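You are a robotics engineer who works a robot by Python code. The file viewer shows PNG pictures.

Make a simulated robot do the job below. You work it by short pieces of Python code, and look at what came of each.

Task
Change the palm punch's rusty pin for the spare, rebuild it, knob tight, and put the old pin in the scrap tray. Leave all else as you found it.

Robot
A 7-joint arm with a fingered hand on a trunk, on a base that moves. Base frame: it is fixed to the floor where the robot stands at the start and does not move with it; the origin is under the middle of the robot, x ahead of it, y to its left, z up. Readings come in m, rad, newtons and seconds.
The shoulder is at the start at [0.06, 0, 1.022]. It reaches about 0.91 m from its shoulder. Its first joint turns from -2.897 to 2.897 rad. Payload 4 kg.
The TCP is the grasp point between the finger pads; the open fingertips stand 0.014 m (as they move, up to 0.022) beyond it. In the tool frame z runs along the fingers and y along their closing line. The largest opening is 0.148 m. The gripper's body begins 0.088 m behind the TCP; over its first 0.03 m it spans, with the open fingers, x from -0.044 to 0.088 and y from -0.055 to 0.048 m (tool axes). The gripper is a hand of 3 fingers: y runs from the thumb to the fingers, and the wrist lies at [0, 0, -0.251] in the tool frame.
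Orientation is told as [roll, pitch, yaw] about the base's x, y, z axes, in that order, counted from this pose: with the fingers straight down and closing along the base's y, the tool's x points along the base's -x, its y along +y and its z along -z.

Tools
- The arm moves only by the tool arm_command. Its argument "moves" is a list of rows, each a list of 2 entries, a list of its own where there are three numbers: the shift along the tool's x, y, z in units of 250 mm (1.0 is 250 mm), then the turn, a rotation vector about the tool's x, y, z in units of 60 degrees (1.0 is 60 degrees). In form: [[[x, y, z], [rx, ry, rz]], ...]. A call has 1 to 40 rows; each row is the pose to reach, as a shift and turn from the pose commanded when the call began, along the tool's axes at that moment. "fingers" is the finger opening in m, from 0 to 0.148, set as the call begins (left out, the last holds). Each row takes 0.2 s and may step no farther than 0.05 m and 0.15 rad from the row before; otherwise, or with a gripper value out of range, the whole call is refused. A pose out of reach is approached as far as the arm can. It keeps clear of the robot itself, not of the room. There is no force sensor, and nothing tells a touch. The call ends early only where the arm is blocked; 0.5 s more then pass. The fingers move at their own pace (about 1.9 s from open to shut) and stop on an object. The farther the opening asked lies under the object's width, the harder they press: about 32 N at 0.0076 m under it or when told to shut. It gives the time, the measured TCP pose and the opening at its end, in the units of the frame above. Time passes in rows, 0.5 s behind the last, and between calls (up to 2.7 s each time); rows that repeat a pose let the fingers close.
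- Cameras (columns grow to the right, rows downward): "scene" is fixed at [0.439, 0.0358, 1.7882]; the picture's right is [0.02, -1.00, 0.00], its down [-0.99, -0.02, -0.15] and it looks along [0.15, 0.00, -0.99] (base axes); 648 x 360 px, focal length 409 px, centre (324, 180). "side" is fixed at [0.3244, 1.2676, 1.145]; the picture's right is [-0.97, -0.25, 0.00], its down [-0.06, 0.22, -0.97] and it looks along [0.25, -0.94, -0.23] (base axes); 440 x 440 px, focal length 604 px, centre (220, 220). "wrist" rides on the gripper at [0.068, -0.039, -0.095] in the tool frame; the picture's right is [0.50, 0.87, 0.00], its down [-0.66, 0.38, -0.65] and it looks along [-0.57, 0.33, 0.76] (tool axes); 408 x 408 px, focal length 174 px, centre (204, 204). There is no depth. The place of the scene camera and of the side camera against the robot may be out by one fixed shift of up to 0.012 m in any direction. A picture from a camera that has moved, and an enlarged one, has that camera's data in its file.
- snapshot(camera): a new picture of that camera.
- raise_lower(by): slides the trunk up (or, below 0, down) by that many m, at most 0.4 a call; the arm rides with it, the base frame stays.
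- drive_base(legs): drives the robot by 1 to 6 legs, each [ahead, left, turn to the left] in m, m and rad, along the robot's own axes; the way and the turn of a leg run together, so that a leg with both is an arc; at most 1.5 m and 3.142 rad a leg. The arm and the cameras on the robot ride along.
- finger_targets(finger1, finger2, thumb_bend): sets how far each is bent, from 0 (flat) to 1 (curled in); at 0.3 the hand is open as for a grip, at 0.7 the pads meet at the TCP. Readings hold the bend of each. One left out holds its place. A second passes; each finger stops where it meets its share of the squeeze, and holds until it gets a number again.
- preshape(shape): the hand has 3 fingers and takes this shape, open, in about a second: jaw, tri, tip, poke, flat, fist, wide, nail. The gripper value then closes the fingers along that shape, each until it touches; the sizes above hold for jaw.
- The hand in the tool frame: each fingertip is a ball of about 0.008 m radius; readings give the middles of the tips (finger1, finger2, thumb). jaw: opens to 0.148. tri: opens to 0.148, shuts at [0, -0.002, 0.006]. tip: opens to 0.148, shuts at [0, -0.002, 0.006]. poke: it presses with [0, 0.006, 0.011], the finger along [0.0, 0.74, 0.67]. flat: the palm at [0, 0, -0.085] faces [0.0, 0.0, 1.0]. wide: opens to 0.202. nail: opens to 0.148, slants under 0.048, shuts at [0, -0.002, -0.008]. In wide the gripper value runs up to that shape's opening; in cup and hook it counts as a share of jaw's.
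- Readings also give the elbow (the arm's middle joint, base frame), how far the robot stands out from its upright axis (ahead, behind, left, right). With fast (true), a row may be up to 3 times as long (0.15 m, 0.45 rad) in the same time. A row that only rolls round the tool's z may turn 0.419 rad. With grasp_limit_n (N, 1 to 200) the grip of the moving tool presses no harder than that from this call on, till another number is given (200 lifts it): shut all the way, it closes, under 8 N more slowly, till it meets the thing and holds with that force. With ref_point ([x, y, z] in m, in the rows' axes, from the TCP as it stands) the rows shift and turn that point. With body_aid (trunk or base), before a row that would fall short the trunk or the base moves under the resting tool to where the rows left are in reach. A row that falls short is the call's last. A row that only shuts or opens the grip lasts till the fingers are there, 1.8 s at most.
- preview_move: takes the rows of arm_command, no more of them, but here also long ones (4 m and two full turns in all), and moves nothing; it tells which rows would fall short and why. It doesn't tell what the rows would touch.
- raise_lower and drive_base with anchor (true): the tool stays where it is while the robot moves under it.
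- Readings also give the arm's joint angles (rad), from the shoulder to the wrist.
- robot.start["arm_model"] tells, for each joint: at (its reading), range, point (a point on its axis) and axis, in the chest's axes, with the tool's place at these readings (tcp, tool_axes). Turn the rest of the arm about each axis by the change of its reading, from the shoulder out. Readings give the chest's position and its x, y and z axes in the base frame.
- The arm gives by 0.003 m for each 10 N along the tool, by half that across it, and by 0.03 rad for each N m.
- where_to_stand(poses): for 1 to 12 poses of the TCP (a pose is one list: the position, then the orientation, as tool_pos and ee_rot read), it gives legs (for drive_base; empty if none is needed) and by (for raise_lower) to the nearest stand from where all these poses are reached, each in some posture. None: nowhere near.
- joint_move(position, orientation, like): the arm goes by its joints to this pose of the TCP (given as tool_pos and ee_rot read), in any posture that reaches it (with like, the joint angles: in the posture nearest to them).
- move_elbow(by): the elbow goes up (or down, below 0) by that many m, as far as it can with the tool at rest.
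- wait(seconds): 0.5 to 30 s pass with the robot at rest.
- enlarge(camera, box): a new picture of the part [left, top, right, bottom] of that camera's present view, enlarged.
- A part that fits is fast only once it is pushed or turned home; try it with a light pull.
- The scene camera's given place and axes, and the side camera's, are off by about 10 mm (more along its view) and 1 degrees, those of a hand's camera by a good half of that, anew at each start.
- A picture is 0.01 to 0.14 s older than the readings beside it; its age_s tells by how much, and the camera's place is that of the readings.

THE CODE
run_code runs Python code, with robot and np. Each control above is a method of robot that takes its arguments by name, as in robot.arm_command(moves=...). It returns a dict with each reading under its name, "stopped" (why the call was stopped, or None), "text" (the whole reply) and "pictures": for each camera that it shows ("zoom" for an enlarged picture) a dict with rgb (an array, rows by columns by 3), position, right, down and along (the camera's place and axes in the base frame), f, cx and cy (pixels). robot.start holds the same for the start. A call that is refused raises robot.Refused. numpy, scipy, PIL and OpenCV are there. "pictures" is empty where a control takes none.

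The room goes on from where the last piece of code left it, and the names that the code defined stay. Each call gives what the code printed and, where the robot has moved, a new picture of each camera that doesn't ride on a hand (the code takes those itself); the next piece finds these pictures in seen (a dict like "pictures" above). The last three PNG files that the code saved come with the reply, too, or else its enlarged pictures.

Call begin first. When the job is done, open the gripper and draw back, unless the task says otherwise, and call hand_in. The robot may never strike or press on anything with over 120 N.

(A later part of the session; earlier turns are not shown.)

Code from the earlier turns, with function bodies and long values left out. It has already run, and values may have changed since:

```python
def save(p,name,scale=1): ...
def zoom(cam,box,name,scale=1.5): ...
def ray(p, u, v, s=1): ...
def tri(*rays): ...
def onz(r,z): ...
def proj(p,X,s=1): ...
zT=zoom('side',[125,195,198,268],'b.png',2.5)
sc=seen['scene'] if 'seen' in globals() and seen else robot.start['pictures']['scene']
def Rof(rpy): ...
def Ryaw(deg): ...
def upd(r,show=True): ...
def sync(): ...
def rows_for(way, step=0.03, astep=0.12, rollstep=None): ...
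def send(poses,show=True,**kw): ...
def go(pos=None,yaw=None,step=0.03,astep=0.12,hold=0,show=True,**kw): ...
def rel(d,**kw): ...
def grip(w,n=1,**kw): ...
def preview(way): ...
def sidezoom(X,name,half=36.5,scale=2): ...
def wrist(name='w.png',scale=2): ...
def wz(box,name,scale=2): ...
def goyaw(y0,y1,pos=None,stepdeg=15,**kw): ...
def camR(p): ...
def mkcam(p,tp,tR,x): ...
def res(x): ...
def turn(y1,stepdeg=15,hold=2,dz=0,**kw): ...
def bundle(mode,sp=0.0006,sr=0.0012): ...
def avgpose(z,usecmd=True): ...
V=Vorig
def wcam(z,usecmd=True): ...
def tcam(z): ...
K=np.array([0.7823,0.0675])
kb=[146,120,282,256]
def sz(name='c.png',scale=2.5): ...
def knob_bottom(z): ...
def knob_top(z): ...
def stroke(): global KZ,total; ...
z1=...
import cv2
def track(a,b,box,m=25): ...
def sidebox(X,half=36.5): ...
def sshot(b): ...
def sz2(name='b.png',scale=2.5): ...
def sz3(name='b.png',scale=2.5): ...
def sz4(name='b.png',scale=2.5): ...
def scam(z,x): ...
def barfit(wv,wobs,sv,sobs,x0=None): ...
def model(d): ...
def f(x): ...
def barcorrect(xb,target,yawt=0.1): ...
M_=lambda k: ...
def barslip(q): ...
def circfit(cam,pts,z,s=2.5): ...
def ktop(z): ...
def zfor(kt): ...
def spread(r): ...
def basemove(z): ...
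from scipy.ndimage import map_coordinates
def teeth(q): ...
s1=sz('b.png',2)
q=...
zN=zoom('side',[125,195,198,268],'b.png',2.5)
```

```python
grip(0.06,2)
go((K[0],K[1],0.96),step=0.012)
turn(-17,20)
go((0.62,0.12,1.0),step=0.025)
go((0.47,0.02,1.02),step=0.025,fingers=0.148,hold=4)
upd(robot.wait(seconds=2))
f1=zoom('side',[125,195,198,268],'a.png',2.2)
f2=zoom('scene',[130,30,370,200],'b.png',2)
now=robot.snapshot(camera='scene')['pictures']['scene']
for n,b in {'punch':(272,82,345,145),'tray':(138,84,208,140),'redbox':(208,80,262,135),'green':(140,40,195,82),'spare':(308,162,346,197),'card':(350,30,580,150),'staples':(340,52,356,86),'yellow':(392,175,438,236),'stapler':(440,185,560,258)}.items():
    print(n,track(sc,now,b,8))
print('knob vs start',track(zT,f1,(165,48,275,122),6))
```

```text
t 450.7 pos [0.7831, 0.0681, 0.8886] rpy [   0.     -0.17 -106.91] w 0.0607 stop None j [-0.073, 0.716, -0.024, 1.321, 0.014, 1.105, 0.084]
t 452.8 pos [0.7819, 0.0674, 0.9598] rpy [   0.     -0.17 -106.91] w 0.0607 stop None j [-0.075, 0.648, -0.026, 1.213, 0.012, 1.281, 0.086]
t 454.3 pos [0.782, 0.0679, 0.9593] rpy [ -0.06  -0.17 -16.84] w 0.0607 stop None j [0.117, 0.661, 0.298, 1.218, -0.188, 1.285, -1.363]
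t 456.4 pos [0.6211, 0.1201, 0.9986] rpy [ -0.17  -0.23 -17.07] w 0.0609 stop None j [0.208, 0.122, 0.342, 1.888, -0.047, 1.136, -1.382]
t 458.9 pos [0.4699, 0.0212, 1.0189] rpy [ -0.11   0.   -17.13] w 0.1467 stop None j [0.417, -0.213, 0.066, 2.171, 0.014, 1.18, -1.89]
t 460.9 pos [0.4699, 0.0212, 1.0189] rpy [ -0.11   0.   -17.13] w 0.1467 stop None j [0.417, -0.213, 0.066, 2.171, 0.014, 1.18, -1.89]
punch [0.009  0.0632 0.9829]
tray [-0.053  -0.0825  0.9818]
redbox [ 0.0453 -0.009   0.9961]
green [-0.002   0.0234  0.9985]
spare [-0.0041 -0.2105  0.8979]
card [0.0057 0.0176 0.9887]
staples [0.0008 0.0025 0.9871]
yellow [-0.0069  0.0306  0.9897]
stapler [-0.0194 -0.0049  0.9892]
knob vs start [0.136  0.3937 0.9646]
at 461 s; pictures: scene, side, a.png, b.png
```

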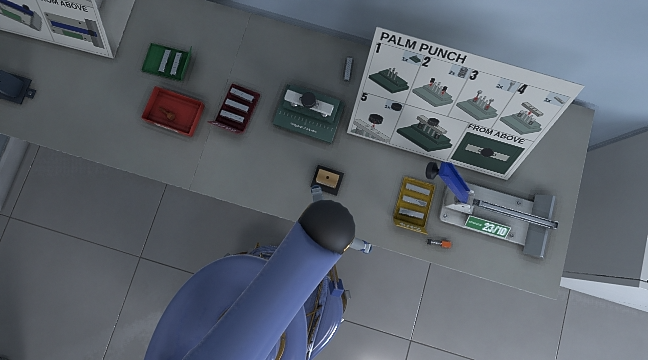

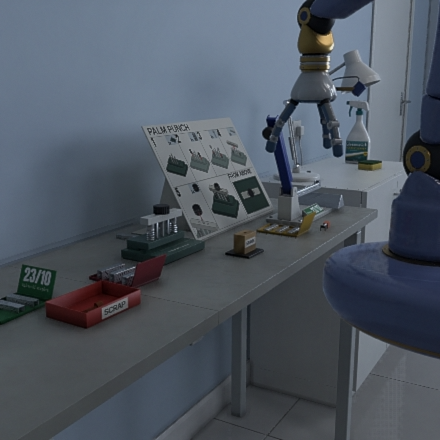

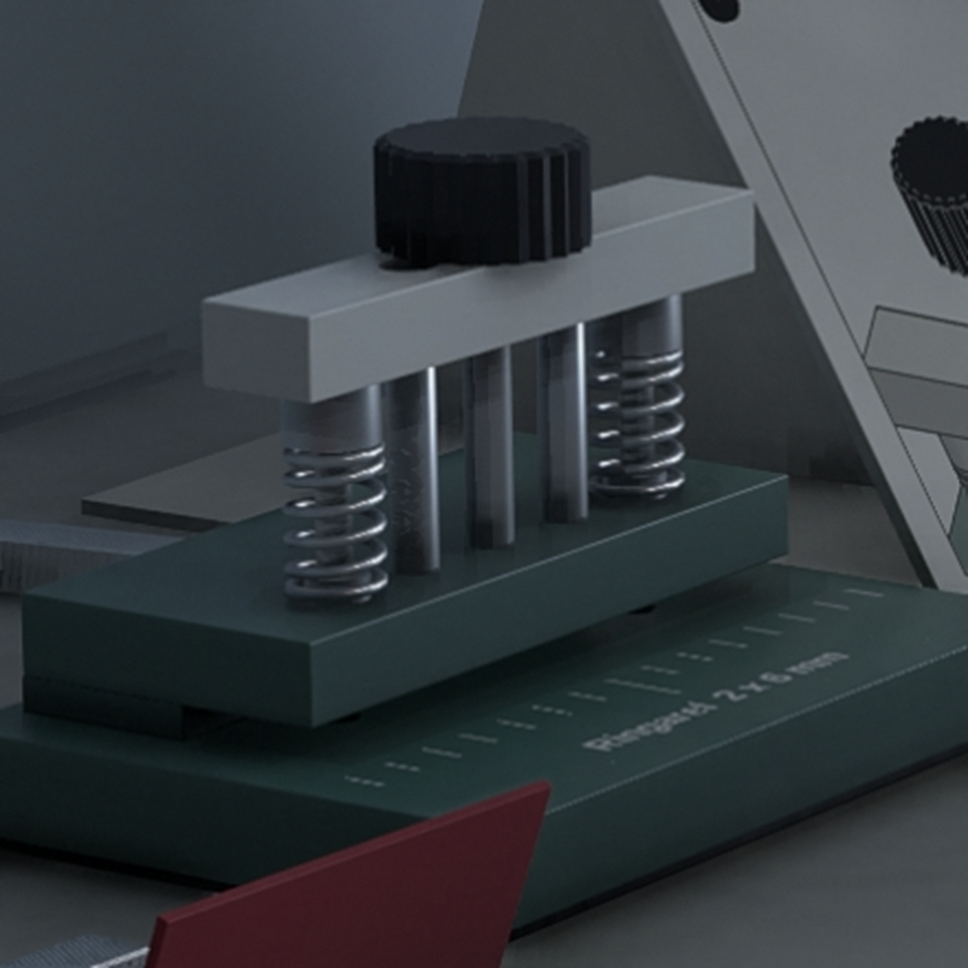

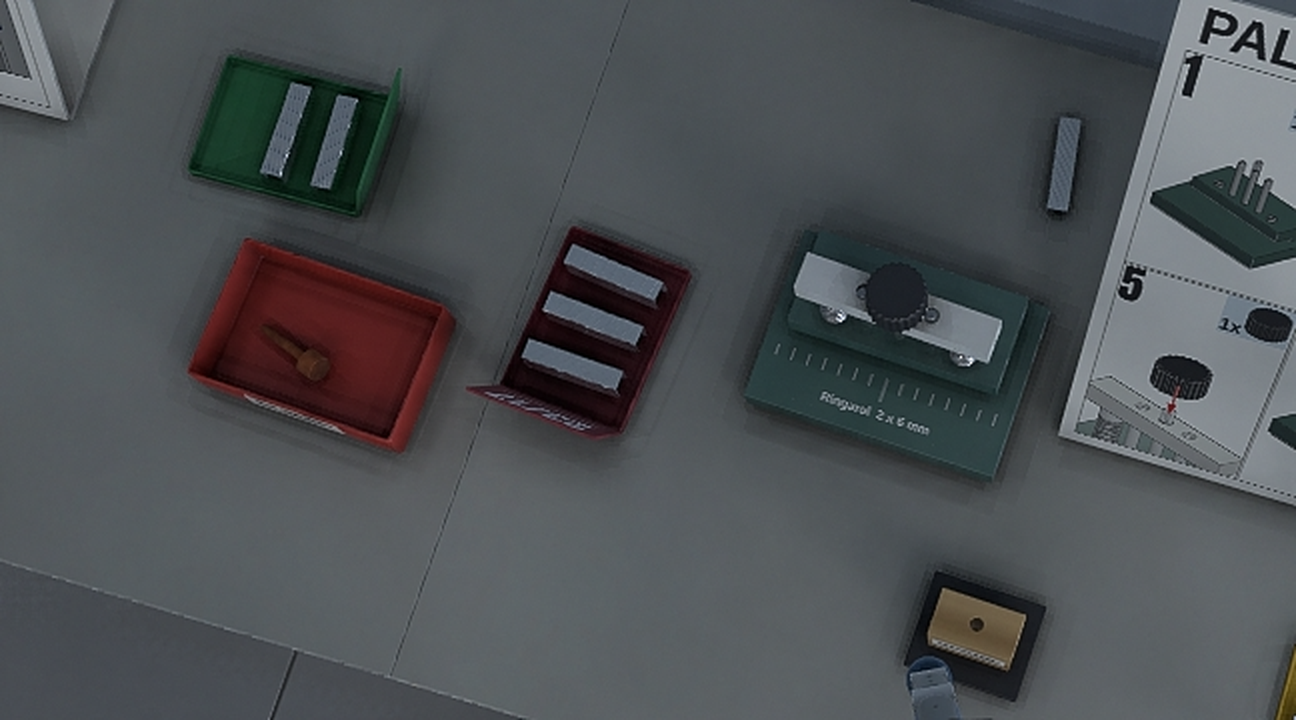

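Request:
hand_in()

```text
Handed in.
```

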